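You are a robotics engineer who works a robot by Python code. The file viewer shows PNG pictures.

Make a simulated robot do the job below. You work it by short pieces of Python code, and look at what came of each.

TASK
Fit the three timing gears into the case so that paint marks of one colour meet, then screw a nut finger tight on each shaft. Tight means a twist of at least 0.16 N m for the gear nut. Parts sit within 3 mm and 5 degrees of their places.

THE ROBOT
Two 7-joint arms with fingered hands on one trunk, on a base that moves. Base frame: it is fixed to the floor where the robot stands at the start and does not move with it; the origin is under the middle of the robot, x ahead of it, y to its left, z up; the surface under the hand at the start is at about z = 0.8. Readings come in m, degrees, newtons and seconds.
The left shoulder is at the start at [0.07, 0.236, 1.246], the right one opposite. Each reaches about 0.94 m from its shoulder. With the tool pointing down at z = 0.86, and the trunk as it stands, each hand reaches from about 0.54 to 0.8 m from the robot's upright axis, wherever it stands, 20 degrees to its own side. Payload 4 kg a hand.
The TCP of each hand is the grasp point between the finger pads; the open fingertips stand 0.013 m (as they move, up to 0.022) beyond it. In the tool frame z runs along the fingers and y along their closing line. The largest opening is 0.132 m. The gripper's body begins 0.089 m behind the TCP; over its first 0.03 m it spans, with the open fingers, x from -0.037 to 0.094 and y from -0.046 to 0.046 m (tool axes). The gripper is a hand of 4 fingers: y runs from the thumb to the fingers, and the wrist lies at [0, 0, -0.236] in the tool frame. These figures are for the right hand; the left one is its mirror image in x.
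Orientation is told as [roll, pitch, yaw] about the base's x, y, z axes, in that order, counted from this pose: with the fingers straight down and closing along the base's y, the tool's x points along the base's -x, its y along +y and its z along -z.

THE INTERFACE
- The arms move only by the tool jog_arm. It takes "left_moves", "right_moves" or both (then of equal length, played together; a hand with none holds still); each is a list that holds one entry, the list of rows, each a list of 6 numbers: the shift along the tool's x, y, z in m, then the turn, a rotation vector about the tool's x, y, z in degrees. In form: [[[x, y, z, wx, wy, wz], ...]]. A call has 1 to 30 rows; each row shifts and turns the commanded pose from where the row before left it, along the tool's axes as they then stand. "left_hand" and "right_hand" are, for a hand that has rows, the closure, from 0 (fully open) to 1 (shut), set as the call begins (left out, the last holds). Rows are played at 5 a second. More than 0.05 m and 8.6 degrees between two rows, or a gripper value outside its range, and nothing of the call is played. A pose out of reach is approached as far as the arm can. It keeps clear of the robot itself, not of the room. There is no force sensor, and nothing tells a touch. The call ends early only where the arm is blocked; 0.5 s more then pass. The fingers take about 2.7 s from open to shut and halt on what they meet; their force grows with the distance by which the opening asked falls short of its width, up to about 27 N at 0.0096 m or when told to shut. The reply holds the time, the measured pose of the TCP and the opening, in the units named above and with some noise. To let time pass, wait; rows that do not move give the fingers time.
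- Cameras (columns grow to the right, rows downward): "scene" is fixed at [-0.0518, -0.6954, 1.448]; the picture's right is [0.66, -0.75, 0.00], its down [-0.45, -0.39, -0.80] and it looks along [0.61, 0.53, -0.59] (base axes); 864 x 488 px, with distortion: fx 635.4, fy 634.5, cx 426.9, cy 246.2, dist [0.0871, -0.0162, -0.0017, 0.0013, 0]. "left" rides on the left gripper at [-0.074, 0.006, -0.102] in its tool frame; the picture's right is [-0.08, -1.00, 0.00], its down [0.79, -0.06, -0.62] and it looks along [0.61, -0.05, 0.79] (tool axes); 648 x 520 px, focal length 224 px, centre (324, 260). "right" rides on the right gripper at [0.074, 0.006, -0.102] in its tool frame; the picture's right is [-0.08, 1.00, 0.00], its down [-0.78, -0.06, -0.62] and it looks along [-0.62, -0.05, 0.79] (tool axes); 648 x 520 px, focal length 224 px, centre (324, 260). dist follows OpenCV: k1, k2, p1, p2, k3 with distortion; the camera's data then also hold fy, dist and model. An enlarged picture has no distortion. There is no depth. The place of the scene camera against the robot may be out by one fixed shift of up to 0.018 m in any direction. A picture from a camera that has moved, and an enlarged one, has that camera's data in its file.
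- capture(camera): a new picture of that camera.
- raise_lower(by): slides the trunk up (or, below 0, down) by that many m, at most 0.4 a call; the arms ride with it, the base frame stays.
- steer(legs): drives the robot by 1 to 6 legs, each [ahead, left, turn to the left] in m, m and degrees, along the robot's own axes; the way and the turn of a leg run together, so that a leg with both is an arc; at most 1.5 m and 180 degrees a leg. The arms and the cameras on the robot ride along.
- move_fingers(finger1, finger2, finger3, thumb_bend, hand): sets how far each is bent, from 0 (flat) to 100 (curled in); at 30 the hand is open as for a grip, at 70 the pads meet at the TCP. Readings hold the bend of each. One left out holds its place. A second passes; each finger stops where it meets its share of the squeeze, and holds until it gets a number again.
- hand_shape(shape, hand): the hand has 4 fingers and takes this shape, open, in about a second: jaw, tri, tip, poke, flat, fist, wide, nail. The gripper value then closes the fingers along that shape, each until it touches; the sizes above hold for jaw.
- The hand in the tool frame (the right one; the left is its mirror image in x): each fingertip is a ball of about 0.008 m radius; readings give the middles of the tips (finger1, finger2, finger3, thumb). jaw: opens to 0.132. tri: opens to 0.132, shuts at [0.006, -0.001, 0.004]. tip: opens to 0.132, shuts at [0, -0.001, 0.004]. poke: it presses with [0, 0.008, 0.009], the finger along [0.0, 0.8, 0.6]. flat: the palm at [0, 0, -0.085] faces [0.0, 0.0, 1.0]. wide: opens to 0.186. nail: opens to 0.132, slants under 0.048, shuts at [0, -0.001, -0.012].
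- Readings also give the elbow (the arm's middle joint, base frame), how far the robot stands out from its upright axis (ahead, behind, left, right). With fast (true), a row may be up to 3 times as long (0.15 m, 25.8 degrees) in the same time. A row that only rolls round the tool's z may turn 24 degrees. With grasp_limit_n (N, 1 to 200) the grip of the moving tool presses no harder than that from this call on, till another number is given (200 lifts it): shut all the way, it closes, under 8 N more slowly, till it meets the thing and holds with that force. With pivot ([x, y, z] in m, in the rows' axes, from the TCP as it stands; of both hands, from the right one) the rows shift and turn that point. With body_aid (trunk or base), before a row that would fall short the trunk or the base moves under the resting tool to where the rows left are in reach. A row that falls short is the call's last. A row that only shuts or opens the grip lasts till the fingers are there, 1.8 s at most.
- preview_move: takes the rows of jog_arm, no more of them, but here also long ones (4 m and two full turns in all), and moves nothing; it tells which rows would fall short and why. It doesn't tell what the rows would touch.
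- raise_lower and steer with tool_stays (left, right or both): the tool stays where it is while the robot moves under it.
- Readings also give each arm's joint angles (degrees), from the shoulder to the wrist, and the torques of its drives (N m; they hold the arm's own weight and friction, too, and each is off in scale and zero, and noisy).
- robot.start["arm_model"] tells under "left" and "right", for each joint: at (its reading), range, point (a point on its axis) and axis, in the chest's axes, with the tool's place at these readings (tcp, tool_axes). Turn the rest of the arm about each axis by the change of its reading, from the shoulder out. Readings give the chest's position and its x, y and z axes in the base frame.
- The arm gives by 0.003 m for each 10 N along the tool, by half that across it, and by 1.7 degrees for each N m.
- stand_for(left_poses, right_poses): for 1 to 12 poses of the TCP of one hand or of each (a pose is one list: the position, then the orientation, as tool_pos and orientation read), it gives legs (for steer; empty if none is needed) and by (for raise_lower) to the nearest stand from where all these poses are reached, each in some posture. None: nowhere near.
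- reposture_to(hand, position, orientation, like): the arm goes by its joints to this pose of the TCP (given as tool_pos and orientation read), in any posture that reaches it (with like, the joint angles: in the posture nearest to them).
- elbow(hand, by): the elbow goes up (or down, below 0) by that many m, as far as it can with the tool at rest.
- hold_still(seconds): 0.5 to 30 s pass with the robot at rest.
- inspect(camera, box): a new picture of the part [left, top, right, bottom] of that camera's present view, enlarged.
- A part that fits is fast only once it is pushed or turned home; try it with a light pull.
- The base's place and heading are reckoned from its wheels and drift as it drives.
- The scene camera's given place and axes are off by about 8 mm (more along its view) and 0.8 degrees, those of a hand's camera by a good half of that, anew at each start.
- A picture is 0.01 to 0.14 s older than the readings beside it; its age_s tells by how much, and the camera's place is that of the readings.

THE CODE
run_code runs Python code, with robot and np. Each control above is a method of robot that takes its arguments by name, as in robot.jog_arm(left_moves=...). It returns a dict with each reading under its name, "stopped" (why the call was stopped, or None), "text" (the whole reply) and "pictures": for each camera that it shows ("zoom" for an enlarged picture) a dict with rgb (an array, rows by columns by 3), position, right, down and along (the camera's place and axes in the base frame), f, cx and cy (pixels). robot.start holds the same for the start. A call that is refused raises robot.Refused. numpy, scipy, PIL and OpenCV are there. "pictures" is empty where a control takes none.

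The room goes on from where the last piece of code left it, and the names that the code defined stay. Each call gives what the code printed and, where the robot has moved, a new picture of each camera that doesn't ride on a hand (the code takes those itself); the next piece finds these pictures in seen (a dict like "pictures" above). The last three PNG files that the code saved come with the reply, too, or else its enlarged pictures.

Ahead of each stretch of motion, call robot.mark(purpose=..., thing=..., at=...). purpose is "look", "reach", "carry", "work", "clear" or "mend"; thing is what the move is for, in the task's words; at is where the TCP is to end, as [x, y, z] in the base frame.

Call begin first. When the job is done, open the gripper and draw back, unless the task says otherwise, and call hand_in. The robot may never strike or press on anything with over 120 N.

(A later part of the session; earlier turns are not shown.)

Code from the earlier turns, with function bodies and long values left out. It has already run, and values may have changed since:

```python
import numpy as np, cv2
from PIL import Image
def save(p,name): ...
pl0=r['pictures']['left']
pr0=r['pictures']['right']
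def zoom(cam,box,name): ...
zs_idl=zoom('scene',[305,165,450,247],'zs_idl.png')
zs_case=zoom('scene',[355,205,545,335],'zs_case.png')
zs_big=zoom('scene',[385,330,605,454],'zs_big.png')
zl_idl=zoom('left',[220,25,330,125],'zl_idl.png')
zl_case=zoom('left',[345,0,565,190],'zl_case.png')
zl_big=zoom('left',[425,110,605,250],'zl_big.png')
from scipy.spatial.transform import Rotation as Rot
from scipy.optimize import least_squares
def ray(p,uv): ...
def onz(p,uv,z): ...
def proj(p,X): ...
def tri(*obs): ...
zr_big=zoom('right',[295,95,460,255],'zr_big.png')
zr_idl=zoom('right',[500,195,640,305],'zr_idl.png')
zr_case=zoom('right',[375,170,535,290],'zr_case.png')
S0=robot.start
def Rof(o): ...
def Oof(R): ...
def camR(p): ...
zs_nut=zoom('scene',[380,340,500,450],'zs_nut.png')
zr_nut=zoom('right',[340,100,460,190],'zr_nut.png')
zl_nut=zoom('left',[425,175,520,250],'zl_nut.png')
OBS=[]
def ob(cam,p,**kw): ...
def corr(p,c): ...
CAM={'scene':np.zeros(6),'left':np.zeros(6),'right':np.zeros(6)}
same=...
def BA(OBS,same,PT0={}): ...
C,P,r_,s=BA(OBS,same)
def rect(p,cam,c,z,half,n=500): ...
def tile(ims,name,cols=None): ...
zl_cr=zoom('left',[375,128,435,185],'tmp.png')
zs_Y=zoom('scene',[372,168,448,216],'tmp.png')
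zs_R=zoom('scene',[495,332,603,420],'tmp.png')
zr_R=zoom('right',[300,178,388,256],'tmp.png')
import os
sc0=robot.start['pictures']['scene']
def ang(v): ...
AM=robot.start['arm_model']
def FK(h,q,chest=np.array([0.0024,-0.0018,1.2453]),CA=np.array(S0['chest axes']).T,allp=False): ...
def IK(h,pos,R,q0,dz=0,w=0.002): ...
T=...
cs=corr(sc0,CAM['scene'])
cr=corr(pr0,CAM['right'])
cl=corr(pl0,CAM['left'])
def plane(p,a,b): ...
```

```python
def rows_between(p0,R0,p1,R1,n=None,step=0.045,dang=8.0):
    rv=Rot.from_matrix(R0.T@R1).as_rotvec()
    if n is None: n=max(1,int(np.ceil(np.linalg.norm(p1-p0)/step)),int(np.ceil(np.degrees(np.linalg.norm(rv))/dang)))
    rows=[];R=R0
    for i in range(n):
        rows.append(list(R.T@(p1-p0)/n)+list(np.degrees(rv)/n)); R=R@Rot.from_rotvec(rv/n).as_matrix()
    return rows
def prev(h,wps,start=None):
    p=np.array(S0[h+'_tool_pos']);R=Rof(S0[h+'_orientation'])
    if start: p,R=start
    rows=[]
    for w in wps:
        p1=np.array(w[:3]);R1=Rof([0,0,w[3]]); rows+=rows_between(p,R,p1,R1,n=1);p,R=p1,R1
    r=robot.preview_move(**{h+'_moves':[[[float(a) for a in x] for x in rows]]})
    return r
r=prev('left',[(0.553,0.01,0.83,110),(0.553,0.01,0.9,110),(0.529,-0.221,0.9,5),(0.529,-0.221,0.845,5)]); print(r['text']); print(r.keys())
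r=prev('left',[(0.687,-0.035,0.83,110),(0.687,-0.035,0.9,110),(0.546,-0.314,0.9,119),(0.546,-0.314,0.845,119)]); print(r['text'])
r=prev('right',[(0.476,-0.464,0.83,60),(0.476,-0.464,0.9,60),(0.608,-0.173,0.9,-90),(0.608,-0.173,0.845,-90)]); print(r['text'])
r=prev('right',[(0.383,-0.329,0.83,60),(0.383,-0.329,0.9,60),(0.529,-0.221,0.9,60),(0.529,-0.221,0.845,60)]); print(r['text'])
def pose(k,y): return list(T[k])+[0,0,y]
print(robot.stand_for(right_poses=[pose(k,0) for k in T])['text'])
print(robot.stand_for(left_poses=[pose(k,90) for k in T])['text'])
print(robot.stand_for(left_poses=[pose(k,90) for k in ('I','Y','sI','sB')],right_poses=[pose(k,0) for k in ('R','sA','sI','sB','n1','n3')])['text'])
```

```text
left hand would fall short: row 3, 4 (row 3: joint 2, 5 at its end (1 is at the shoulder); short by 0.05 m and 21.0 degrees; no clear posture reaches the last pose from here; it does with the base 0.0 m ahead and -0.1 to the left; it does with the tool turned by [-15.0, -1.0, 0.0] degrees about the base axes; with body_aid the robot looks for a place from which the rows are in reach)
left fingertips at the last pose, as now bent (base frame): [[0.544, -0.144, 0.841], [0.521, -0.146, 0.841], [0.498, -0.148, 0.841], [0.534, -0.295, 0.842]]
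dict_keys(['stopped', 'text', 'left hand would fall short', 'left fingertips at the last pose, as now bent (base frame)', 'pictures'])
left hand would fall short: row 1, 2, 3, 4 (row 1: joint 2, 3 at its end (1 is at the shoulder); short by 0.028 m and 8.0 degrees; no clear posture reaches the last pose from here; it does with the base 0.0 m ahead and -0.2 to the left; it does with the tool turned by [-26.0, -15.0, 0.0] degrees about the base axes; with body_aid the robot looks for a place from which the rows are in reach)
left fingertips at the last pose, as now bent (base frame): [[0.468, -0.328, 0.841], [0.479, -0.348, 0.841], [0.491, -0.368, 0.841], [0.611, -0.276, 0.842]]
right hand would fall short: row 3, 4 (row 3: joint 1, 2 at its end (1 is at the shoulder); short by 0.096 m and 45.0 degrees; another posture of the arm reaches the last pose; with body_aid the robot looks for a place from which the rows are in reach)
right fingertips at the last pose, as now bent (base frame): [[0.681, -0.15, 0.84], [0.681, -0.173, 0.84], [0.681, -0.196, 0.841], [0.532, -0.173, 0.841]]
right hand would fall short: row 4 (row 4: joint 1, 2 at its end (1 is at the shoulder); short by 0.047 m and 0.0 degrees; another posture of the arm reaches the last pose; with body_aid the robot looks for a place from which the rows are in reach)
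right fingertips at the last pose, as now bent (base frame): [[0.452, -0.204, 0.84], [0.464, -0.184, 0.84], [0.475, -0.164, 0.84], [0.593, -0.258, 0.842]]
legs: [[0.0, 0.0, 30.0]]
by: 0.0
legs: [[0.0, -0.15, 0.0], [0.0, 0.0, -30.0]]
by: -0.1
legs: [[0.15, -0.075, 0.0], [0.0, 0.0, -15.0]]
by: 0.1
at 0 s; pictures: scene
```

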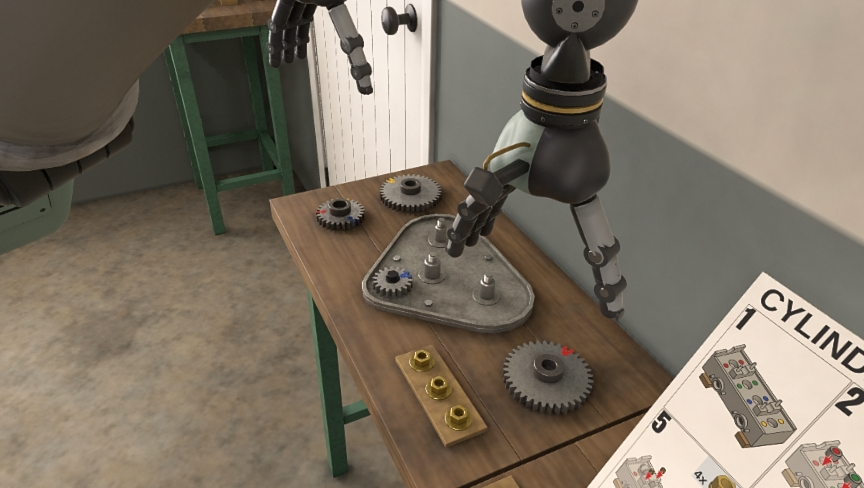

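```python
import time
def rotm(a,th):
    K=np.array([[0,-a[2],a[1]],[a[2],0,-a[0]],[-a[1],a[0],0]])
    return np.eye(3)+np.sin(th)[:,None,None]*K+(1-np.cos(th))[:,None,None]*(K@K)
def FKb(h,Q):
    m=AM[h];N=len(Q);R=np.tile(np.eye(3),(N,1,1));t=np.zeros((N,3));ax=[];pt=[]
    for i in range(7):
        a=np.array(m['axis'][i]);a=a/np.linalg.norm(a);p=np.array(m['point'][i])
        ax.append(R@a);pt.append(R@p+t)
        Ri=rotm(a,np.radians(Q[:,i]-m['at'][i]))
        t=np.einsum('nij,nj->ni',R,p-Ri@p)+t;R=R@Ri
    return R@np.array(m['tcp'])+t,R@np.array(m['tool_axes']).T,np.stack(ax,1),np.stack(pt,1)
def sols(h,pc,N=150,seed=0,iters=40):
    rg=np.array(AM[h]['range']);rs=np.random.RandomState(seed)
    Q=rs.uniform(rg[:,0],rg[:,1],(N,7))
    for it in range(iters):
        p,R,ax,pt=FKb(h,Q);z=R[:,:,2]
        e=np.concatenate([pc-p,0.3*(np.array([0,0,-1.])-z)],1)
        J=np.concatenate([np.cross(ax,p[:,None]-pt),0.3*np.cross(ax,z[:,None])],2).transpose(0,2,1)
        dq=np.einsum('nji,nj->ni',J,np.linalg.solve(J@J.transpose(0,2,1)+1e-3*np.eye(6)*(1 if it<25 else 0.05),e[...,None])[...,0])
        dq*=np.minimum(1,0.5/np.maximum(1e-9,np.abs(dq).max(1)))[:,None]
        Q=np.clip(Q+np.degrees(dq),rg[:,0],rg[:,1])
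    ok=np.linalg.norm(e,axis=1)<0.001
    Q=Q[ok];mg=np.minimum(Q-rg[:,0],rg[:,1]-Q)[:,:6].min(1)
    return Q,mg,pt[ok][:,3]
def tochest(X,bx=0,by=0,hd=0,dz=0):
    return Rot.from_euler('z',-hd,degrees=True).apply(np.array(X)-[bx,by,1.2453+dz])
t0=time.time()
for dz in (-0.1,0,0.1,0.2):
  print('dz',dz)
  for h in ('left','right'):
    for k,v in T.items():
        Q,mg,el=sols(h,tochest(v,dz=dz))
        if len(Q):
            s=''
            for nm,msk in (('A',Q[:,1]<90),('B',Q[:,1]>=90)):
                if msk.any():
                    i=np.where(msk)[0][mg[msk].argmax()]; s+=f' {nm} {mg[i]:.0f} {np.round(Q[i,:6]).astype(int)}'
            print(' ',h,k,s)
print(time.time()-t0)
```

```text
dz -0.1
  left I  A 21 [ 109    4 -121   83  -63   23]
  left Y  A 4 [ 71 -19  -2  21 -48 -96]
  right I  A 21 [ 109    2 -121   81  -63   23]
  right Y  A 11 [  72  -12    6   21  -72 -100]
  right R  A 18 [116  -5 124 102  55  19] B 23 [-43 124  19 102 -57  18]
  right sI  A 19 [ 117   35 -128  103  -64   17] B 0 [-61 147  48 104 -61  18]
  right sA  A 16 [ 114   20 -131   82  -60   26]
  right sB  A 14 [ 119   43 -133   97  -65   18] B 6 [-56 141  38  98 -58  21]
  right n1  A 9 [ 120   67 -128  130  -75    3] B 13 [-49 118  37 131 -67   4]
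  right n3  A 13 [126  -7 128 131  43   9] B 15 [-14 107   0 129 -69   4]
dz 0
  left I  A 24 [  97    2 -123   77  -59   14]
  left Y  A 4 [ 65 -19 -12  17 -25 -83]
  right I  A 23 [  97    0 -123   75  -60   15]
  right Y  A 13 [ 65 -10 -11  21 -55 -82]
  right R  A 20 [ 103   66 -127   94  -64    4] B 10 [-56 133   8  98 -33  16]
  right sI  A 20 [ 103   34 -127   98  -60    7]
  right sA  A 16 [ 101   19 -131   77  -56   19]
  right sB  A 21 [ 101   44 -125   91  -63    7] B 0 [-66 146  30  95 -43  17]
  right n1  A 19 [ 102   65 -128  123  -64  -10] B 10 [-55 137  14 125 -35  -3]
  right n3  A 17 [106  -6 130 123  49  -5] B 21 [-44 107  12 123 -55  -7]
dz 0.1
  left I  A 22 [  81    1 -117   62  -62    4]
  right I  A 21 [  79   -2 -115   59  -63    3]
  right Y  A 8 [ 60 -15  -9  10  -1 -72]
  right R  A 25 [  76   63 -108   83  -59   -3]
  right sI  A 23 [  88   32 -124   88  -55    0]
  right sA  A 25 [  84   18 -120   63  -59    9]
  right sB  A 21 [  79   43 -108   80  -63   -3]
  right n1  A 28 [  79   61 -119  111  -55  -18]
  right n3  A 30 [  71   77 -110  111  -54  -17]
dz 0.2
  left I  A 19 [ 47  -4 -53  34 -62 -51]
  right I  A 17 [ 45  -6 -47  33 -58 -56]
  right R  A 35 [  61   54 -105   67  -49   -1]
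  right sI  A 30 [  70   29 -113   71  -54   -6]
  right sA  A 30 [ 39   7 -19  41 -54 -69]
  right sB  A 32 [  70   35 -114   65  -52   -1]
  right n1  A 37 [  60   55 -109   96  -47  -21]
  right n3  A 42 [  53   68 -104   95  -42  -17]
4.620046615600586
at 0 s; pictures: none, as the robot has not moved
```

```python
for hd in (0,10,15,20,25,30):
  for dz in (0,0.05,0.1):
    s=f'hd {hd} dz {dz}: '
    for k,v in T.items():
        Q,mg,el=sols('right',tochest(v,hd=hd,dz=dz),N=200)
        msk=(Q[:,1]<90)&(Q[:,2]<-60)
        if msk.any():
            i=np.where(msk)[0][mg[msk].argmax()]; s+=f' {k}:{mg[i]:.0f}'
            if k in('Y','n1'): s+=str(np.round(Q[i,:6]).astype(int))
        else: s+=f' {k}:--'
    print(s)
for u in ((248,190),(280,160),(320,183),(358,200),(352,240),(250,232)):
    print([onz(cl,u,z)[:2] for z in (0.1,0.3)])
for u in ((385,15),(413,66),(430,70),(497,63),(560,0)):
    print([onz(cr,u,z)[:2] for z in (0.05,0.2,0.3)])
```

```text
hd 0 dz 0:  I:23 Y:-- R:20 sI:20 sA:21 sB:21 n1:19[ 102   65 -128  123  -64  -10] n3:16
hd 0 dz 0.05:  I:22 Y:-- R:24 sI:24 sA:24 sB:22 n1:23[  89   64 -122  118  -61  -15] n3:24
hd 0 dz 0.1:  I:21 Y:-- R:28 sI:25 sA:25 sB:26 n1:28[  79   61 -119  111  -55  -18] n3:30
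hd 10 dz 0:  I:24 Y:20[  92    8 -125   48  -64   24] R:15 sI:20 sA:21 sB:19 n1:15[ 106   83 -131  129  -68  -14] n3:--
hd 10 dz 0.05:  I:23 Y:21[  84    5 -123   38  -63   22] R:23 sI:22 sA:24 sB:22 n1:21[  87   80 -121  123  -61  -18] n3:--
hd 10 dz 0.1:  I:24 Y:19[  76   -3 -128   21  -60   28] R:31 sI:26 sA:25 sB:27 n1:27[  64   77 -104  117  -55  -22] n3:--
hd 15 dz 0:  I:23 Y:21[  93   18 -124   58  -63   20] R:-- sI:19 sA:21 sB:17 n1:-- n3:--
hd 15 dz 0.05:  I:24 Y:23[  87   15 -124   51  -60   19] R:-- sI:21 sA:22 sB:22 n1:19[ 34  89 -69 125 -61 -20] n3:--
hd 15 dz 0.1:  I:25 Y:24[  79   12 -120   40  -60   16] R:32 sI:27 sA:26 sB:27 n1:26[ 21  84 -61 118 -56 -23] n3:--
hd 20 dz 0:  I:22 Y:22[  95   27 -124   66  -62   17] R:-- sI:17 sA:20 sB:15 n1:-- n3:--
hd 20 dz 0.05:  I:24 Y:23[  89   25 -124   60  -59   15] R:-- sI:22 sA:22 sB:21 n1:-- n3:--
hd 20 dz 0.1:  I:25 Y:25[  80   22 -118   51  -59   12] R:-- sI:26 sA:27 sB:26 n1:-- n3:--
hd 25 dz 0:  I:22 Y:22[  96   36 -124   73  -62   14] R:-- sI:15 sA:18 sB:10 n1:-- n3:--
hd 25 dz 0.05:  I:25 Y:22[  87   35 -117   66  -62    9] R:-- sI:21 sA:22 sB:20 n1:-- n3:--
hd 25 dz 0.1:  I:26 Y:26[  81   32 -118   60  -58    9] R:-- sI:26 sA:27 sB:28 n1:-- n3:--
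hd 30 dz 0:  I:21 Y:20[  99   44 -127   79  -61   12] R:-- sI:11 sA:17 sB:-- n1:-- n3:--
hd 30 dz 0.05:  I:23 Y:22[  87   44 -117   72  -62    7] R:-- sI:20 sA:21 sB:-- n1:-- n3:--
hd 30 dz 0.1:  I:27 Y:27[  82   41 -118   66  -57    7] R:-- sI:27 sA:27 sB:30 n1:-- n3:--
[array([0.1007, 0.2928]), array([0.1822, 0.2297])]
[array([0.2574, 0.1242]), array([0.3107, 0.0914])]
[array([ 0.1638, -0.0696]), array([ 0.2339, -0.0676])]
[array([ 0.0899, -0.2735]), array([ 0.1733, -0.2349])]
[array([-0.1593, -0.2803]), array([-0.0311, -0.2405])]
[array([-0.149 ,  0.3145]), array([-0.0227,  0.2475])]
[array([ 0.1041, -0.2554]), array([ 0.1272, -0.2859]), array([ 0.1426, -0.3062])]
[array([ 0.2468, -0.1365]), array([ 0.251 , -0.1827]), array([ 0.2538, -0.2136])]
[array([ 0.2637, -0.0691]), array([ 0.2656, -0.1243]), array([ 0.2669, -0.1611])]
[array([0.2624, 0.181 ]), array([0.2645, 0.0926]), array([0.2659, 0.0336])]
[array([0.1138, 0.3293]), array([0.1356, 0.2211]), array([0.1502, 0.149 ])]
at 0 s; pictures: none, as the robot has not moved
```

```python
for bx,by,hd in ((0,0,4),(0,0,6),(0,0,8),(0.03,0,0),(0.03,0,3),(0,0.05,0),(0,0.08,0),(0.02,0.06,0),(0,0.1,-3)):
  for dz in (0.0,0.05):
    s=f'{bx} {by} hd {hd} dz {dz}: '
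    for k,v in T.items():
        Q,mg,el=sols('right',tochest(v,bx,by,hd=hd,dz=dz),N=300)
        msk=(Q[:,1]<90)&(Q[:,2]<-60)
        if msk.any():
            i=np.where(msk)[0][mg[msk].argmax()]; s+=f' {k}:{mg[i]:.0f}'
            if k in('Y','n3'): s+=str(np.round(Q[i,:6]).astype(int))
        else: s+=f' {k}:--'
    print(s)
```

```text
0 0 hd 4 dz 0.0:  I:24 Y:15[  87   -8 -131   28  -66   34] R:18 sI:21 sA:21 sB:21 n1:18 n3:--
0 0 hd 4 dz 0.05:  I:25 Y:4[  81  -12 -143   20  -57   42] R:24 sI:24 sA:24 sB:23 n1:24 n3:24[  89   87 -122  118  -60  -15]
0 0 hd 6 dz 0.0:  I:23 Y:18[  89   -2 -126   35  -66   28] R:17 sI:22 sA:21 sB:20 n1:17 n3:--
0 0 hd 6 dz 0.05:  I:24 Y:15[  81   -8 -131   21  -63   33] R:23 sI:23 sA:24 sB:23 n1:23 n3:--
0 0 hd 8 dz 0.0:  I:24 Y:20[  91    3 -127   43  -64   27] R:17 sI:21 sA:22 sB:20 n1:16 n3:--
0 0 hd 8 dz 0.05:  I:24 Y:21[  83   -1 -126   31  -63   26] R:23 sI:23 sA:24 sB:22 n1:22 n3:--
0.03 0 hd 0 dz 0.0:  I:25 Y:16[  90   -7 -128   40  -63   29] R:19 sI:22 sA:22 sB:21 n1:16 n3:14[ 108   89 -132  126  -70  -13]
0.03 0 hd 0 dz 0.05:  I:24 Y:12[  84  -11 -135   32  -58   32] R:24 sI:24 sA:24 sB:23 n1:22 n3:23[  83   85 -116  121  -61  -17]
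0.03 0 hd 3 dz 0.0:  I:24 Y:19[  93   -1 -128   49  -61   26] R:18 sI:21 sA:21 sB:20 n1:14 n3:--
0.03 0 hd 3 dz 0.05:  I:25 Y:19[  84   -4 -123   37  -64   22] R:24 sI:23 sA:25 sB:24 n1:20 n3:--
0 0.05 hd 0 dz 0.0:  I:23 Y:14[  86   -9 -133   24  -66   37] R:19 sI:20 sA:22 sB:21 n1:18 n3:14[ 111   89 -133  116  -70   -9]
0 0.05 hd 0 dz 0.05:  I:25 Y:0[  81  -12 -147   21  -53   45] R:24 sI:24 sA:24 sB:24 n1:24 n3:24[  91   85 -123  111  -60  -11]
0 0.08 hd 0 dz 0.0:  I:24 Y:18[  88   -3 -129   31  -66   31] R:19 sI:21 sA:20 sB:19 n1:17 n3:--
0 0.08 hd 0 dz 0.05:  I:24 Y:8[  81   -8 -139   20  -59   39] R:24 sI:24 sA:24 sB:24 n1:24 n3:24[  91   87 -122  107  -60   -9]
0.02 0.06 hd 0 dz 0.0:  I:24 Y:20[  91    0 -126   44  -64   26] R:18 sI:21 sA:21 sB:20 n1:17 n3:--
0.02 0.06 hd 0 dz 0.05:  I:24 Y:20[  83   -3 -126   33  -63   25] R:24 sI:23 sA:24 sB:24 n1:24 n3:24[  91   89 -122  113  -60  -12]
0 0.1 hd -3 dz 0.0:  I:24 Y:10[  85  -10 -137   21  -65   40] R:18 sI:21 sA:20 sB:20 n1:18 n3:15[ 109   86 -131  107  -69   -5]
0 0.1 hd -3 dz 0.05:  I:24 Y:-- R:25 sI:23 sA:24 sB:23 n1:24 n3:24[  90   83 -121  103  -60   -6]
at 0 s; pictures: none, as the robot has not moved
```

```python
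for w in ((0.45,0.25,1.11,0),(0.42,0.28,1.11,20),(0.48,0.22,1.11,20)):
    print(prev('left',[w])['text'])
for k,y in (('I',81),('sI',-24),('Y',-88),('sB',-79),('R',181),('sA',32)):
    Q,mg,el=sols('right',tochest(T[k],hd=8,dz=0.04),N=300)
    msk=(Q[:,1]<90)&(Q[:,2]<-60); i=np.where(msk)[0][mg[msk].argmax()]; q=Q[i].copy(); q[6]=0
    p,R,_,_=FKb('right',q[None]); y0=Oof(R[0])[2]+8
    print(k,np.round(q),'yaw at q7=0',round(y0),'q7',round((y0-y+180)%360-180))
Q,mg,el=sols('right',tochest((0.53,-0.12,0.97),hd=8,dz=0.04),N=300)
for i in np.argsort(-mg)[:6]: print(np.round(Q[i]),mg[i],el[i])
```

```text
every row is in reach
left fingertips at the last pose, as now bent (base frame): [[0.471, 0.326, 1.106], [0.448, 0.326, 1.106], [0.425, 0.326, 1.106], [0.448, 0.176, 1.107]]
every row is in reach
left fingertips at the last pose, as now bent (base frame): [[0.414, 0.359, 1.106], [0.392, 0.351, 1.106], [0.371, 0.343, 1.106], [0.444, 0.21, 1.107]]
every row is in reach
left fingertips at the last pose, as now bent (base frame): [[0.474, 0.299, 1.106], [0.452, 0.291, 1.106], [0.431, 0.283, 1.106], [0.504, 0.15, 1.107]]
I [  91.   11. -121.   80.  -60.    7.    0.] yaw at q7=0 78 q7 -3
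sI [  97.   47. -124.  101.  -60.   -1.    0.] yaw at q7=0 61 q7 85
Y [  85.    0. -126.   35.  -63.   26.    0.] yaw at q7=0 50 q7 138
sB [  97.   56. -124.   95.  -61.    1.    0.] yaw at q7=0 46 q7 125
R [  95.   79. -123.   95.  -62.   -1.    0.] yaw at q7=0 24 q7 -157
sA [  94.   33. -123.   81.  -60.    8.    0.] yaw at q7=0 57 q7 25
[ 114.   33. -126.  107.  -64.   13. -119.] 20.422344156716505 [ 0.3506 -0.4028  0.1113]
[ 114.   33. -125.  107.  -64.   13.   59.] 20.214278301430838 [ 0.3507 -0.4031  0.1105]
[ 116.   33. -127.  107.  -62.   14.  163.] 19.60871831504356 [ 0.3502 -0.3999  0.1167]
[ 113.   34. -124.  107.  -65.   13.   69.] 18.72756421976662 [ 0.3511 -0.4059  0.105 ]
[ 111.   35. -121.  106.  -68.   12.   95.] 16.037421662756415 [ 0.3518 -0.4107  0.0946]
[ 118.   31. -132.  108.  -58.   16.   -3.] 15.263527225181889 [ 0.349  -0.3913  0.1308]
at 0 s; pictures: scene
```

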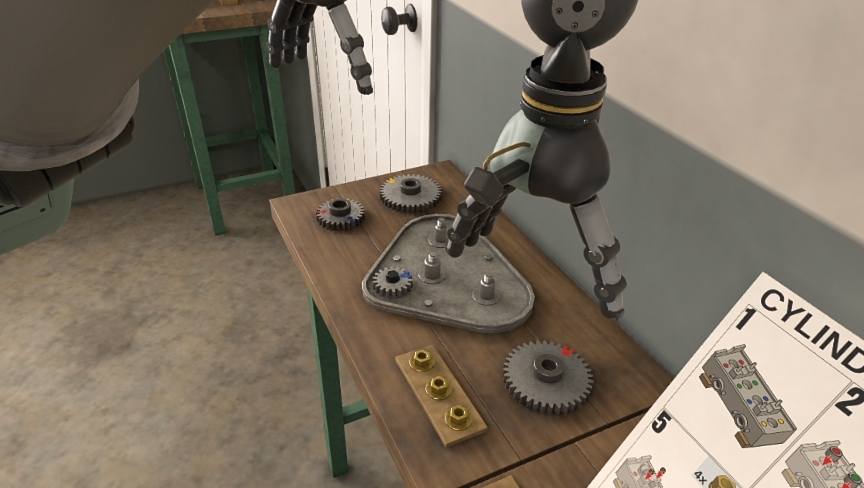

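```python
def fl(rows): return [[[float(a) for a in x] for x in rows]]
def show(r,h='right',extra=()):
    print('t',r['time'],'stopped',r['stopped'])
    for k in ('tool_pos','orientation','gripper_width','bend','fingertips','joint angles','joint torques')+tuple(extra): print(' ',k,r[h+'_'+k])
robot.mark(purpose='clear',thing='left hand, out of the way of the gears',at=[0.45,0.25,1.11])
p=np.array(S0['left_tool_pos']);R=Rof(S0['left_orientation'])
r=robot.jog_arm(left_moves=fl(rows_between(p,R,np.array([0.45,0.25,1.11]),Rof([0,0,0]))))
show(r,'left')
pl1=robot.capture(camera='left')['pictures']['left']; save(pl1,'l1.png')
robot.mark(purpose='reach',thing='idler timing gear',at=[0.553,0.01,0.83])
r=robot.steer(legs=[[0,0,8]]); print(r['stopped'],r['robot x, y, heading'])
r=robot.raise_lower(by=0.04); print(r['text'])
pr1=robot.capture(camera='right')['pictures']['right']; save(pr1,'r1.png')
```

```text
t 2.1 stopped None
  tool_pos [0.4481, 0.2517, 1.1106]
  orientation [-0.1, 0.0, 0.0]
  gripper_width 0.1321
  bend [30.0, 30.0, 30.0, 30.0]
  fingertips [[-0.023, 0.0735, 0.0045], [0.0004, 0.0745, 0.0044], [0.023, 0.0742, 0.0056], [0.0006, -0.0765, 0.0042]]
  joint angles [145.2, 44.0, -128.0, 119.7, -75.3, 34.2, -112.9]
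  joint torques [12.73, -7.66, 8.98, -3.11, -0.15, -0.11, -0.02]
None [-0.0031, -0.0012, 7.7]
time: 4.4
left_tool_pos: [0.4098, 0.3092, 1.1506]
left_orientation: [0.0, 0.1, 7.9]
left_gripper_width: 0.1321
left_shape: jaw
left_bend: [30.0, 30.0, 30.0, 30.0]
left_fingertips: [[-0.023, 0.0735, 0.0045], [0.0004, 0.0745, 0.0044], [0.023, 0.0742, 0.0056], [0.0006, -0.0765, 0.0042]]
left_joint angles: [145.1, 43.7, -127.8, 119.5, -75.5, 34.3, -112.8]
left_joint torques: [13.63, -7.5, 9.47, -2.93, -0.18, 0.04, 0.02]
left_elbow: [0.1747, 0.4869, 1.4931]
right_tool_pos: [0.4141, -0.4384, 1.1178]
right_orientation: [0.1, 0.2, 7.9]
right_gripper_width: 0.132
right_shape: jaw
right_bend: [30.0, 30.0, 30.0, 30.0]
right_fingertips: [[0.0236, 0.0742, 0.0052], [0.0002, 0.0736, 0.0053], [-0.0225, 0.0734, 0.0047], [-0.0001, -0.0758, 0.0031]]
right_joint angles: [11.9, 124.6, -11.5, 121.4, -73.0, 29.8, 28.7]
right_joint torques: [5.39, 18.47, 10.37, -2.87, -0.11, 0.1, -0.09]
right_elbow: [0.1333, -0.5117, 1.4792]
trunk travel left (down, up): [-0.764, 0.176]
robot x, y, heading: [-0.003, -0.0011, 7.7]
stands out: [0.549, 0.288, 0.537, 0.607]
chest position: [0.0037, -0.0001, 1.2851]
chest axes: [[0.9905, 0.1375, -0.0026], [-0.1375, 0.9905, 0.0008], [0.0027, -0.0004, 1.0]]
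at 4 s; pictures: scene, l1.png, r1.png
```

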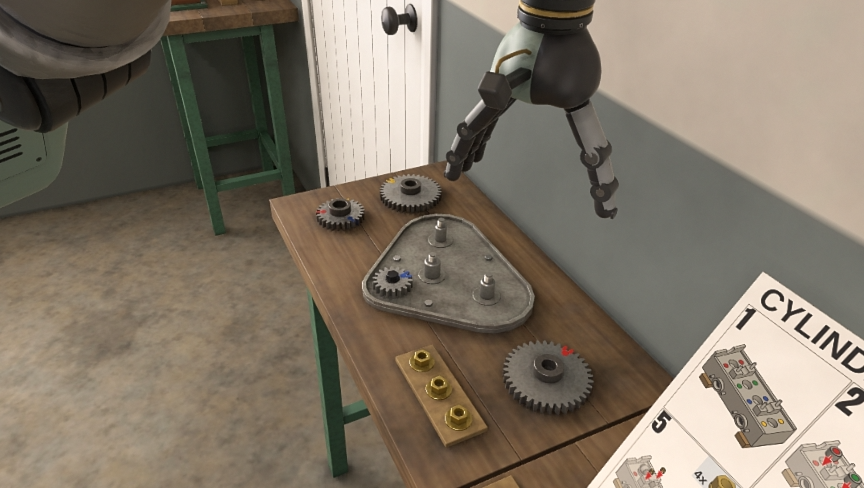

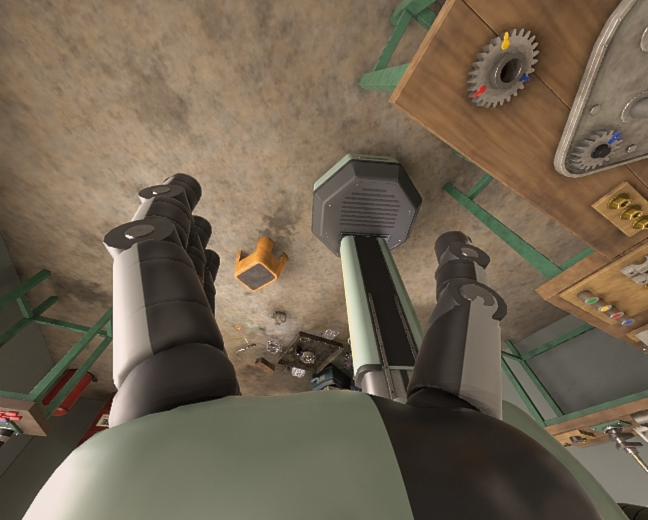

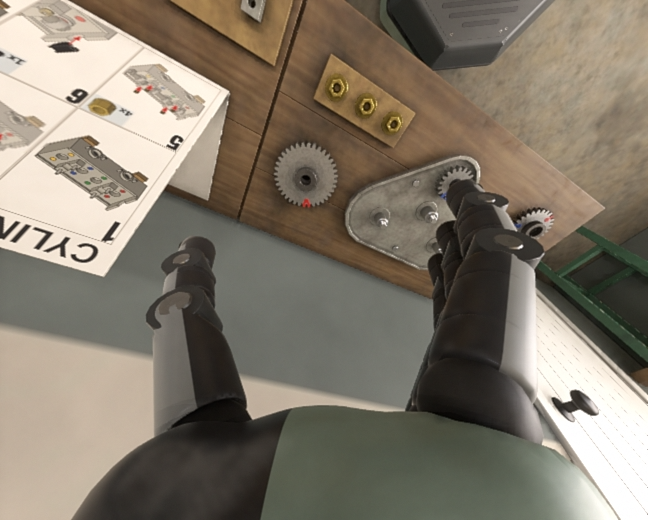

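```python
import pickle
LAST=r
def q2(h,r): return np.array(r[h+'_joint angles'])
def chestof(r): return np.array(r['chest position']),np.array(r['chest axes']).T
def grab(cam,X,half,minpx=None):
    """zoom on a 3D place"""
    base=robot.capture(camera=cam)['pictures'][cam]
    q=corr(base,CAM[cam]); X=np.array(X,float)
    pts=np.array([X+[a*half,b*half,c] for a in(-1,1) for b in(-1,1) for c in (0,)])
    pts=np.array([X+[half*np.cos(t),half*np.sin(t),0] for t in np.linspace(0,6.283,16)])
    uv=proj(q,pts); H,W=base['rgb'].shape[:2]
    c=(uv.min(0)+uv.max(0))/2; s=(uv.max(0)-uv.min(0))/2
    s=np.maximum(s,[W/12,H/12])
    box=[max(0,c[0]-s[0]),max(0,c[1]-s[1]),min(W,c[0]+s[0]),min(H,c[1]+s[1])]
    return robot.inspect(camera=cam,box=[int(round(b)) for b in box])['pictures']['zoom']
V1={k:grab('right',P[k],h) for k,h in (('hR',0.07),('n2',0.09),('sR',0.04),('sI',0.04),('cb',0.04),('hI',0.05))}
SC={k:grab('scene',P[k]-[0,0,0.015],h) for k,h in (('sY',0.04),('sR',0.04),('sI',0.04),('cb',0.04),('hI',0.05),('hY',0.065),('hR',0.065),('n1',0.03),('n2',0.03),('n3',0.03))}
tile([SC['sY']['rgb'],SC['sI']['rgb'],SC['sR']['rgb'],SC['cb']['rgb']],'t1.png',2)
q0=q2('right',LAST); ch,CA=chestof(LAST)
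tgt=np.array([0.52,-0.17,0.98])
Q,mg,el=sols('right',CA.T@(tgt-ch),N=400); msk=(Q[:,1]<90)&(Q[:,2]<-60); i=np.where(msk)[0][mg[msk].argmax()]; q1=Q[i].copy(); q1[6]=0
y0=Oof(FK('right',q1,ch,CA)[1])[2]; q1[6]=y0-40; print(q1)
for s in np.linspace(0,1,9):
    p,R,pts=FK('right',q0+(q1-q0)*s,ch,CA,True); print(round(s,2),p,np.round(Oof(R)),round(p[:2]@[0.902,-0.432],3),pts[3])
```

```text
[ 118.7746   41.0654 -128.6894  112.2069  -64.7102   13.0304   34.6014]
0.0 [ 0.4107 -0.4357  1.1203] [-0.  0.  8.] 0.559 [ 0.1321 -0.5095  1.4803]
0.12 [ 0.4083 -0.4237  1.0726] [11. -2.  3.] 0.551 [ 0.1166 -0.5452  1.4152]
0.25 [ 0.4181 -0.3799  1.0267] [21. -3.  2.] 0.541 [ 0.1286 -0.5635  1.3497]
0.38 [ 0.4338 -0.315   0.9931] [28. -2.  5.] 0.527 [ 0.1652 -0.5645  1.2964]
0.5 [ 0.4476 -0.2441  0.9741] [32. -3. 12.] 0.509 [ 0.2185 -0.5498  1.2655]
0.62 [ 0.4567 -0.1832  0.9651] [31. -3. 20.] 0.491 [ 0.2776 -0.522   1.2624]
0.75 [ 0.4657 -0.1459  0.9611] [25. -3. 29.] 0.483 [ 0.3309 -0.4847  1.2878]
0.88 [ 0.4842 -0.1408  0.9626] [14. -2. 36.] 0.498 [ 0.3679 -0.4411  1.3371]
1.0 [ 0.5199 -0.1701  0.98  ] [ 0.  0. 40.] 0.542 [ 0.3813 -0.3945  1.4026]
at 4 s; pictures: t1.png
```

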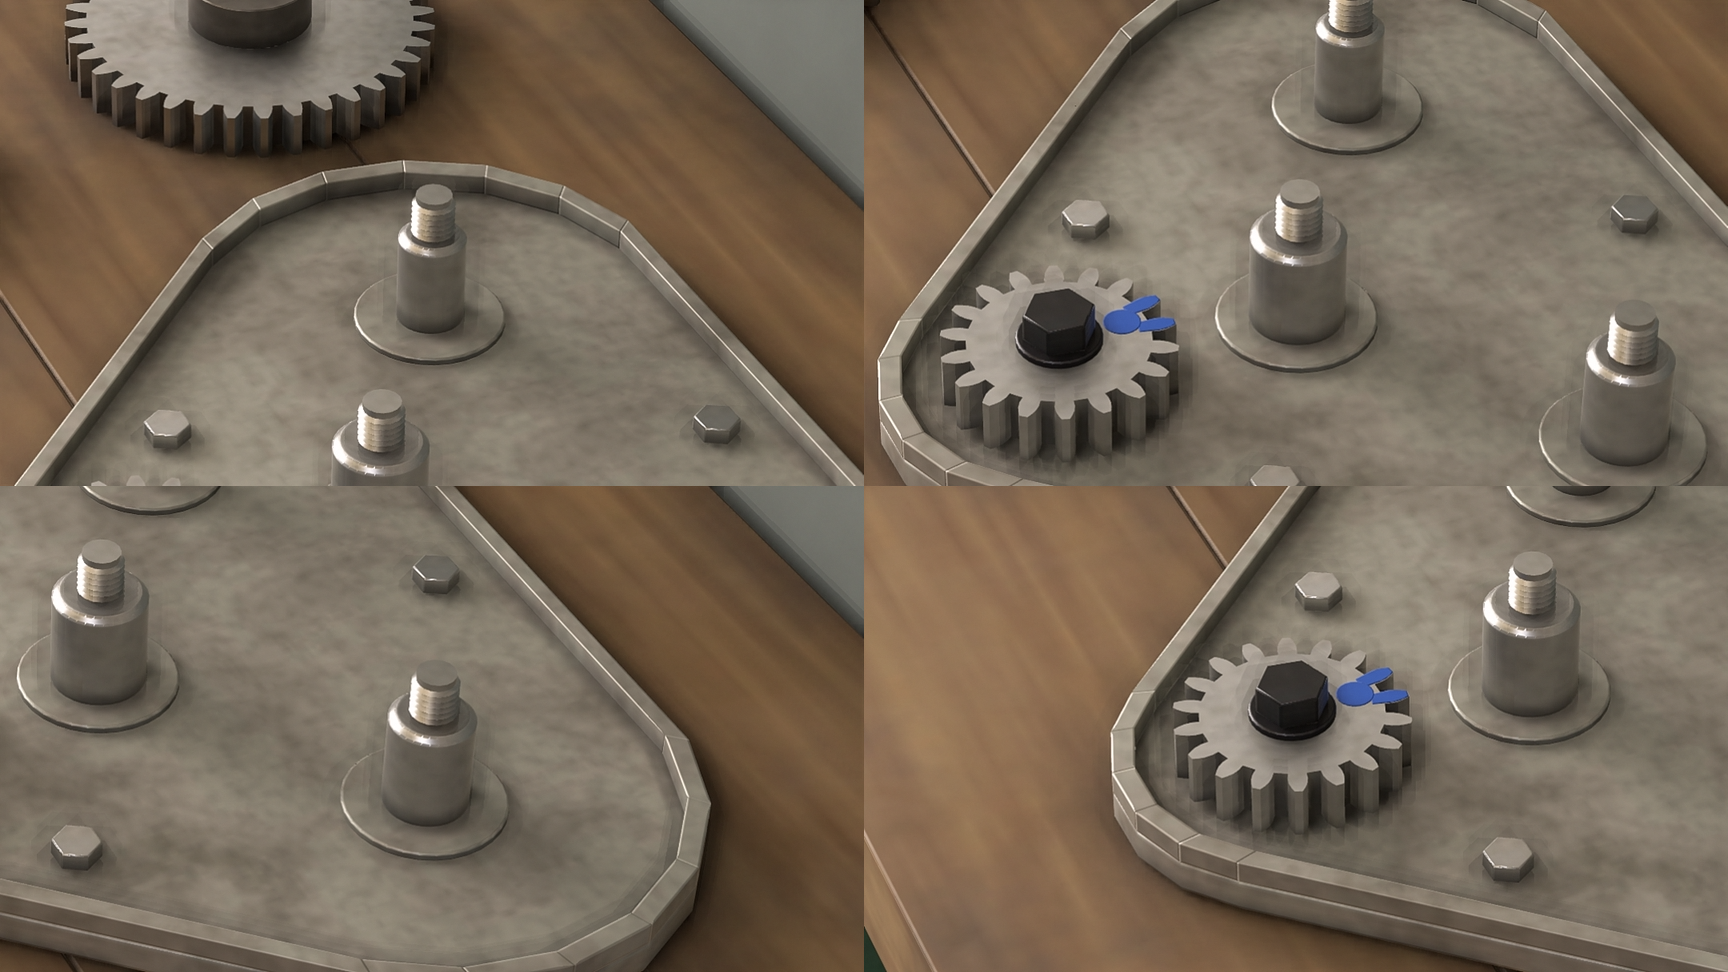

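```python
robot.mark(purpose='reach',thing='idler timing gear',at=[0.553,0.01,0.83])
r=robot.reposture_to(hand='right',position=[0.52,-0.17,0.98],orientation=[0,0,40],like=[115,41,-126,112,-64,12,35]); LAST=r
show(r,extra=('elbow',)); print(r['chest position'])
pr2=robot.capture(camera='right')['pictures']['right']; save(pr2,'r2.png')
V2={k:grab('right',P[k]-[0,0,0.015],h) for k,h in (('sY',0.04),('sR',0.04),('sI',0.04),('cb',0.04),('hI',0.05),('hY',0.065))}
tile([v['rgb'] for v in V2.values()],'t1.png',3)
print({a:b for a,b in pr2.items() if a!='rgb'})
```

```text
t 9.5 stopped None
  tool_pos [0.5193, -0.1706, 0.9794]
  orientation [0.2, 0.1, 40.0]
  gripper_width 0.132
  bend [30.0, 30.0, 30.0, 30.0]
  fingertips [[0.0236, 0.0742, 0.0052], [0.0002, 0.0736, 0.0053], [-0.0225, 0.0734, 0.0047], [-0.0001, -0.0758, 0.0031]]
  joint angles [115.4, 43.1, -122.7, 112.5, -69.5, 11.5, 34.0]
  joint torques [14.19, -4.16, 12.08, -1.08, -0.06, 0.03, 0.03]
  elbow [0.3796, -0.4076, 1.3833]
[0.0042, 0.0004, 1.2826]
{'position': array([ 0.4593, -0.213 ,  1.0827]), 'right': array([-0.5829,  0.8125,  0.0035]), 'down': array([0.6433, 0.4591, 0.6127]), 'along': array([ 0.4962,  0.3595, -0.7903]), 'f': 223.8, 'cx': 324.0, 'cy': 260.0, 'age_s': 0.05}
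at 10 s; pictures: scene, r2.png, t1.png
```

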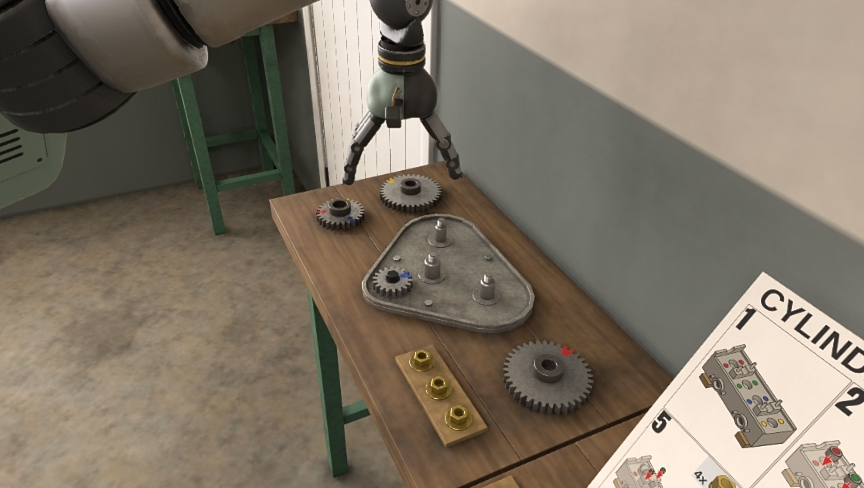

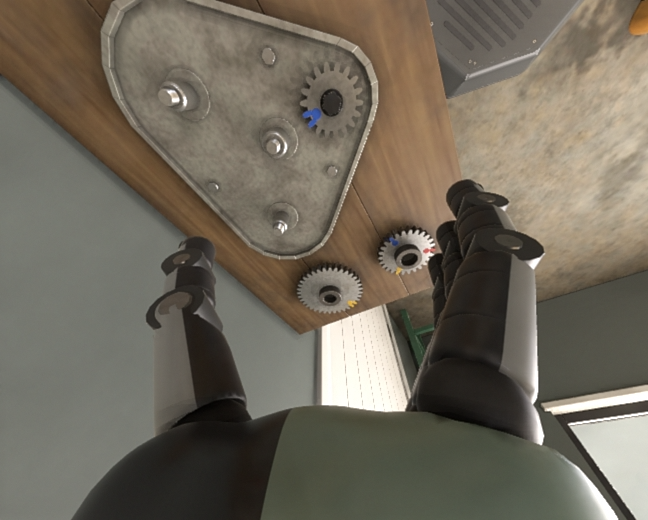

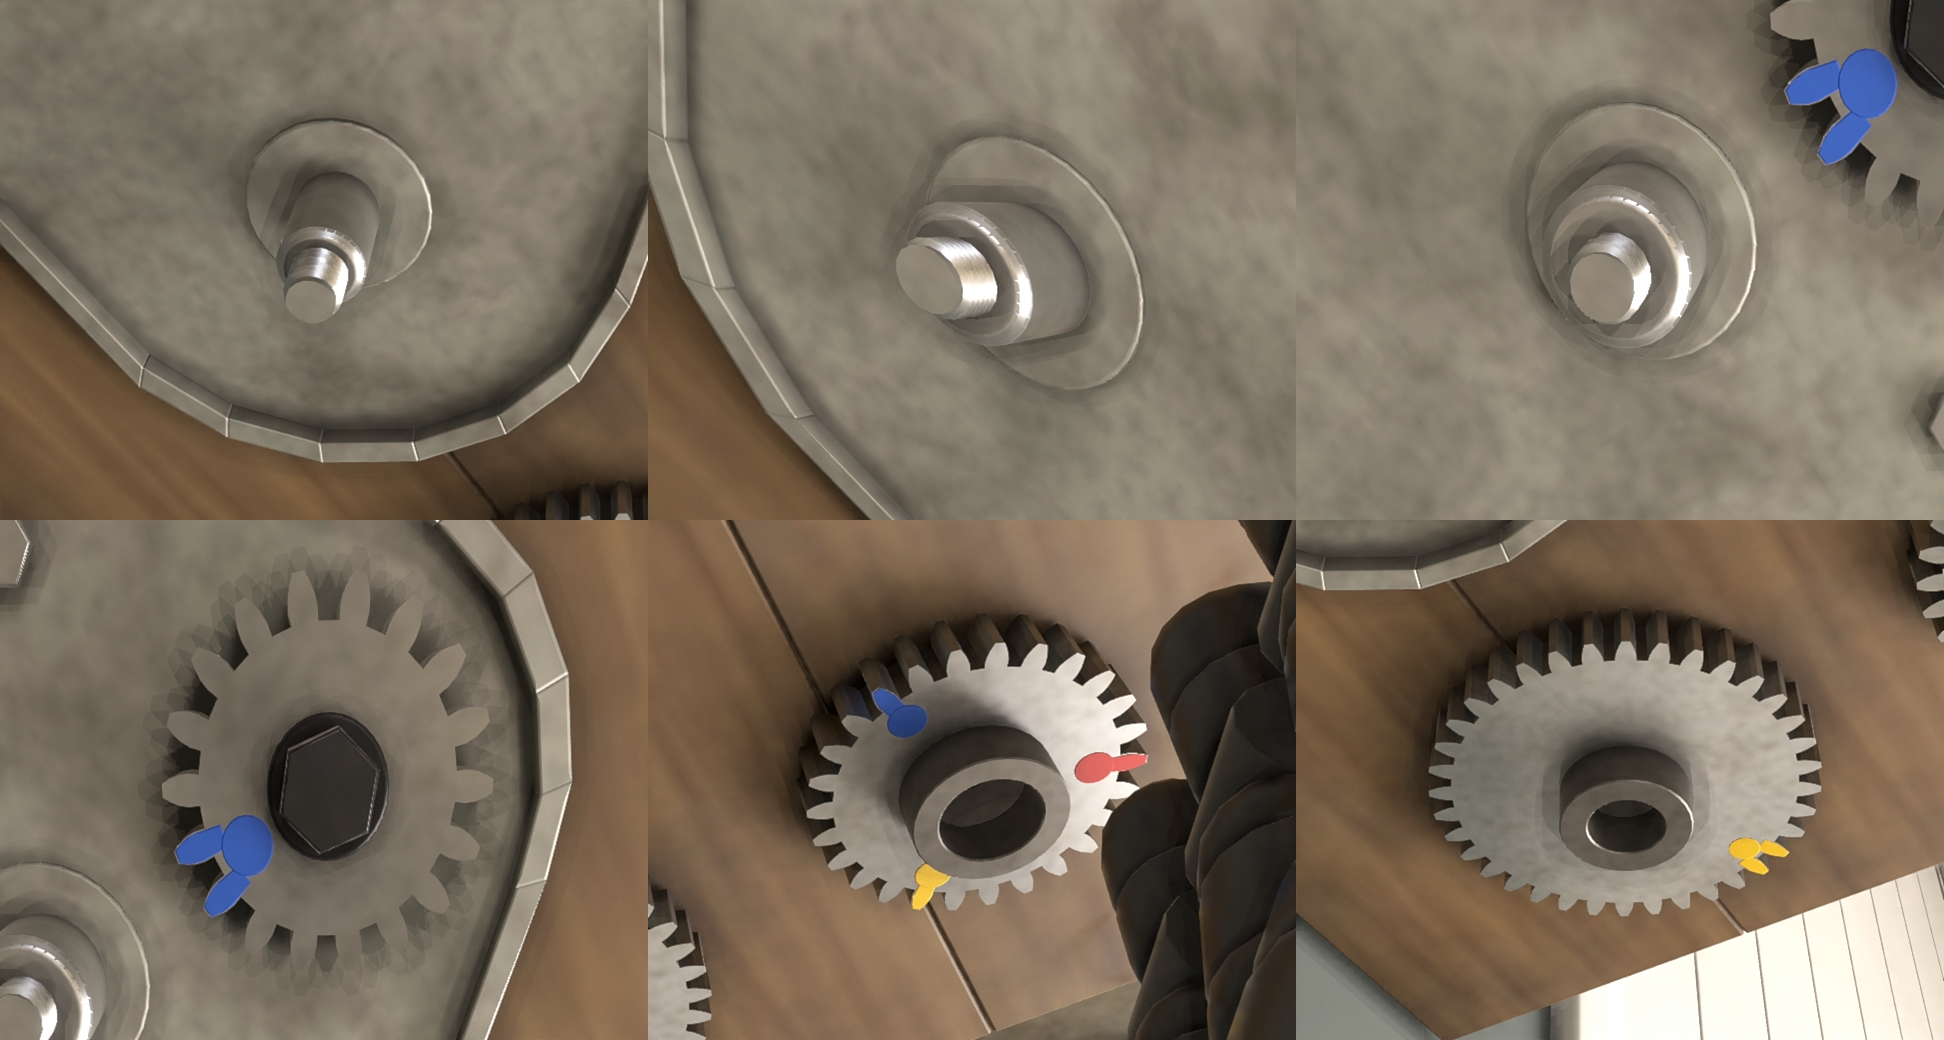

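```python
from scipy.ndimage import map_coordinates, gaussian_filter
from scipy.optimize import minimize
def _smooth(p,s=1.0):
    key='_sm%.1f'%s
    if key not in p: p[key]=gaussian_filter(p['rgb'].astype(np.float32),(s,s,0))
    return p[key]
def samp(im,uv):
    uv=uv.astype(np.float32).reshape(-1,1,2)
    out=np.stack([map_coordinates(im[...,k],[uv[:,0,1],uv[:,0,0]],order=1,mode='nearest') for k in range(3)],-1)
    return out
def light(p): return {a:b for a,b in p.items() if a!='rgb' and not a.startswith('_')}
def circfit(p,cam,c,rad,search=0.002,dr=0.0005,q=None,arc=None,Rp=None):
    q=q or corr(light(p),CAM[cam]); im=_smooth(p); c=np.array(c,float)
    th=np.linspace(0,2*np.pi,90,endpoint=False) if arc is None else np.radians(np.linspace(arc[0],arc[1],90))
    Rp=np.eye(3) if Rp is None else Rp
    U=np.stack([np.cos(th),np.sin(th),0*th],1)@Rp.T
    px=np.linalg.norm(proj(q,c+Rp[:,0]*1e-3)-proj(q,c))+np.linalg.norm(proj(q,c+Rp[:,1]*1e-3)-proj(q,c)); e=1e-3/(px/2)*1.0
    def sc(x):
        cc=c+Rp@[x[0],x[1],0]; r_=rad+x[2]
        a=samp(im,proj(q,cc+U*(r_-e)));b=samp(im,proj(q,cc+U*(r_+e)))
        g=np.linalg.norm(a-b,axis=1); return -np.mean(g/(g+25))+(max(0,abs(x[2])-dr)*1000)
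    st=max(e*1.2,search/8); g=np.arange(-search,search+1e-9,st)
    best=min(((sc((a,b,d)),a,b,d) for a in g for b in g for d in ((-dr*0.7,0,dr*0.7) if dr>e else (0,))))
    s=minimize(lambda x:sc(x*1e-3),np.array(best[1:])*1e3,method='Nelder-Mead',options=dict(xatol=0.005,fatol=1e-5,initial_simplex=np.array(best[1:])*1e3+np.vstack([np.zeros(3),np.eye(3)*0.15])))
    x=s.x*1e-3; cc=c+Rp@[x[0],x[1],0]
    return dict(c=cc,r=rad+x[2],uv=proj(q,cc)[0],score=-s.fun,ring=proj(q,cc+np.stack([np.cos(np.linspace(0,6.283,40)),np.sin(np.linspace(0,6.283,40)),np.zeros(40)],1)@Rp.T*(rad+x[2])))
def overlay(p,f,label='',n=260):
    ring=f['ring']; c=(ring.min(0)+ring.max(0))/2; h=max(ring.max(0)-ring.min(0))*0.8; s=n/(2*h)
    M=np.array([[s,0,n/2-s*c[0]],[0,s,n/2-s*c[1]]]); im=cv2.warpAffine(p['rgb'],M,(n,n),flags=cv2.INTER_CUBIC)
    for u in ring@M[:,:2].T+M[:,2]: cv2.circle(im,(int(round(u[0]*16)),int(round(u[1]*16))),16,(0,255,0),-1,cv2.LINE_AA,4)
    cv2.putText(im,label,(2,14),0,0.45,(255,255,255),1,cv2.LINE_AA); return im
# features: name -> (point it starts from, radius)
P['sA']=P['sY'].copy(); P['sB']=P['sR'].copy()
for V in (V1,V2,SC):
    if 'sY' in V: V['sA']=V.pop('sY')
    if 'sR' in V: V['sB']=V.pop('sR')
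for s_ in 'IAB': P['w'+s_]=np.r_[P['s'+s_][:2],0.8075]
RAD=dict(sI=0.0052,sA=0.0052,sB=0.0052,wI=0.0205,wA=0.0205,wB=0.0205,hI=0.0127,hY=0.0114,hR=0.0099,Ib=0.0047,Ir=0.0047,Iy=0.0047,Yd=0.0047,Rd=0.0047,cdot=0.0047,n1=0.0062,n2=0.0062,n3=0.0062)
ZM=dict(sI='sI',sA='sA',sB='sB',wI='sI',wA='sA',wB='sB',hI='hI',hY='hY',hR='hR',Ib='hI',Ir='hI',Iy='hI',Yd='hY',Rd='hR',cdot='cb',n1='n1',n2='n2',n3='n3')
def measure(V,cam,names,search=0.002,dr=0.0005,zm=None):
    out={};ims=[]
    for n in names:
        p=V[(zm or {}).get(n,ZM[n])] ; f=circfit(p,cam,P[n],RAD[n],search,dr); out[n]=(p,f)
        ims.append(overlay(p,f,n)); print(n,np.round((f['c']-P[n])[:2]*1000,2),'r',round(f['r']*1000,2),'s',round(f['score'],2))
    return out,ims
M2,i2=measure(V2,'right',['sI','sA','sB','wI','wA','wB','hI','hY','Ib','Ir','Yd','cdot'],search=0.003)
MS,is_=measure(SC,'scene',['sI','sA','sB','wI','wA','wB','hI','hY','hR','Ib','Ir','Yd','Rd','cdot','n1','n2','n3'],search=0.0015)
tile(i2+is_,'t1.png',6)
```

```text
sI [-2.32 -2.33] r 5.12 s 0.61
sA [-1.63 -1.6 ] r 5.03 s 0.53
sB [-1.49 -1.56] r 5.4 s 0.48
wI [-3.06 -2.33] r 20.86 s 0.47
wA [-3.57 -1.94] r 20.61 s 0.58
wB [-2.85 -0.6 ] r 20.69 s 0.48
hI [-3.02 -1.89] r 12.58 s 0.77
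hY [-3.14 -1.64] r 11.25 s 0.62
Ib [-2.55 -1.61] r 4.82 s 0.54
Ir [-2.46 -2.27] r 4.66 s 0.73
Yd [-3.28 -2.23] r 4.49 s 0.61
cdot [-2.13 -0.65] r 4.82 s 0.58
sI [1.06 0.2 ] r 4.99 s 0.55
sA [1.59 0.5 ] r 5.02 s 0.65
sB [-0.4  -0.39] r 4.81 s 0.39
wI [-2.21 -2.01] r 20.85 s 0.54
wA [-1.83 -1.79] r 20.84 s 0.52
wB [-1.74 -0.96] r 20.86 s 0.51
hI [-0.44  0.16] r 12.5 s 0.71
hY [-0.43  0.22] r 10.97 s 0.71
hR [-0.25  0.01] r 9.49 s 0.68
Ib [0.07 0.33] r 4.89 s 0.6
Ir [ 0.15 -0.12] r 4.69 s 0.66
Yd [0.02 0.27] r 5.02 s 0.58
Rd [-0.27 -0.11] r 4.71 s 0.6
cdot [-0.37  0.15] r 4.79 s 0.62
n1 [-0.41 -0.16] r 6.15 s 0.79
n2 [-0.41 -0.16] r 6.16 s 0.78
n3 [0.07 0.34] r 6.18 s 0.76
at 10 s; pictures: t1.png
```

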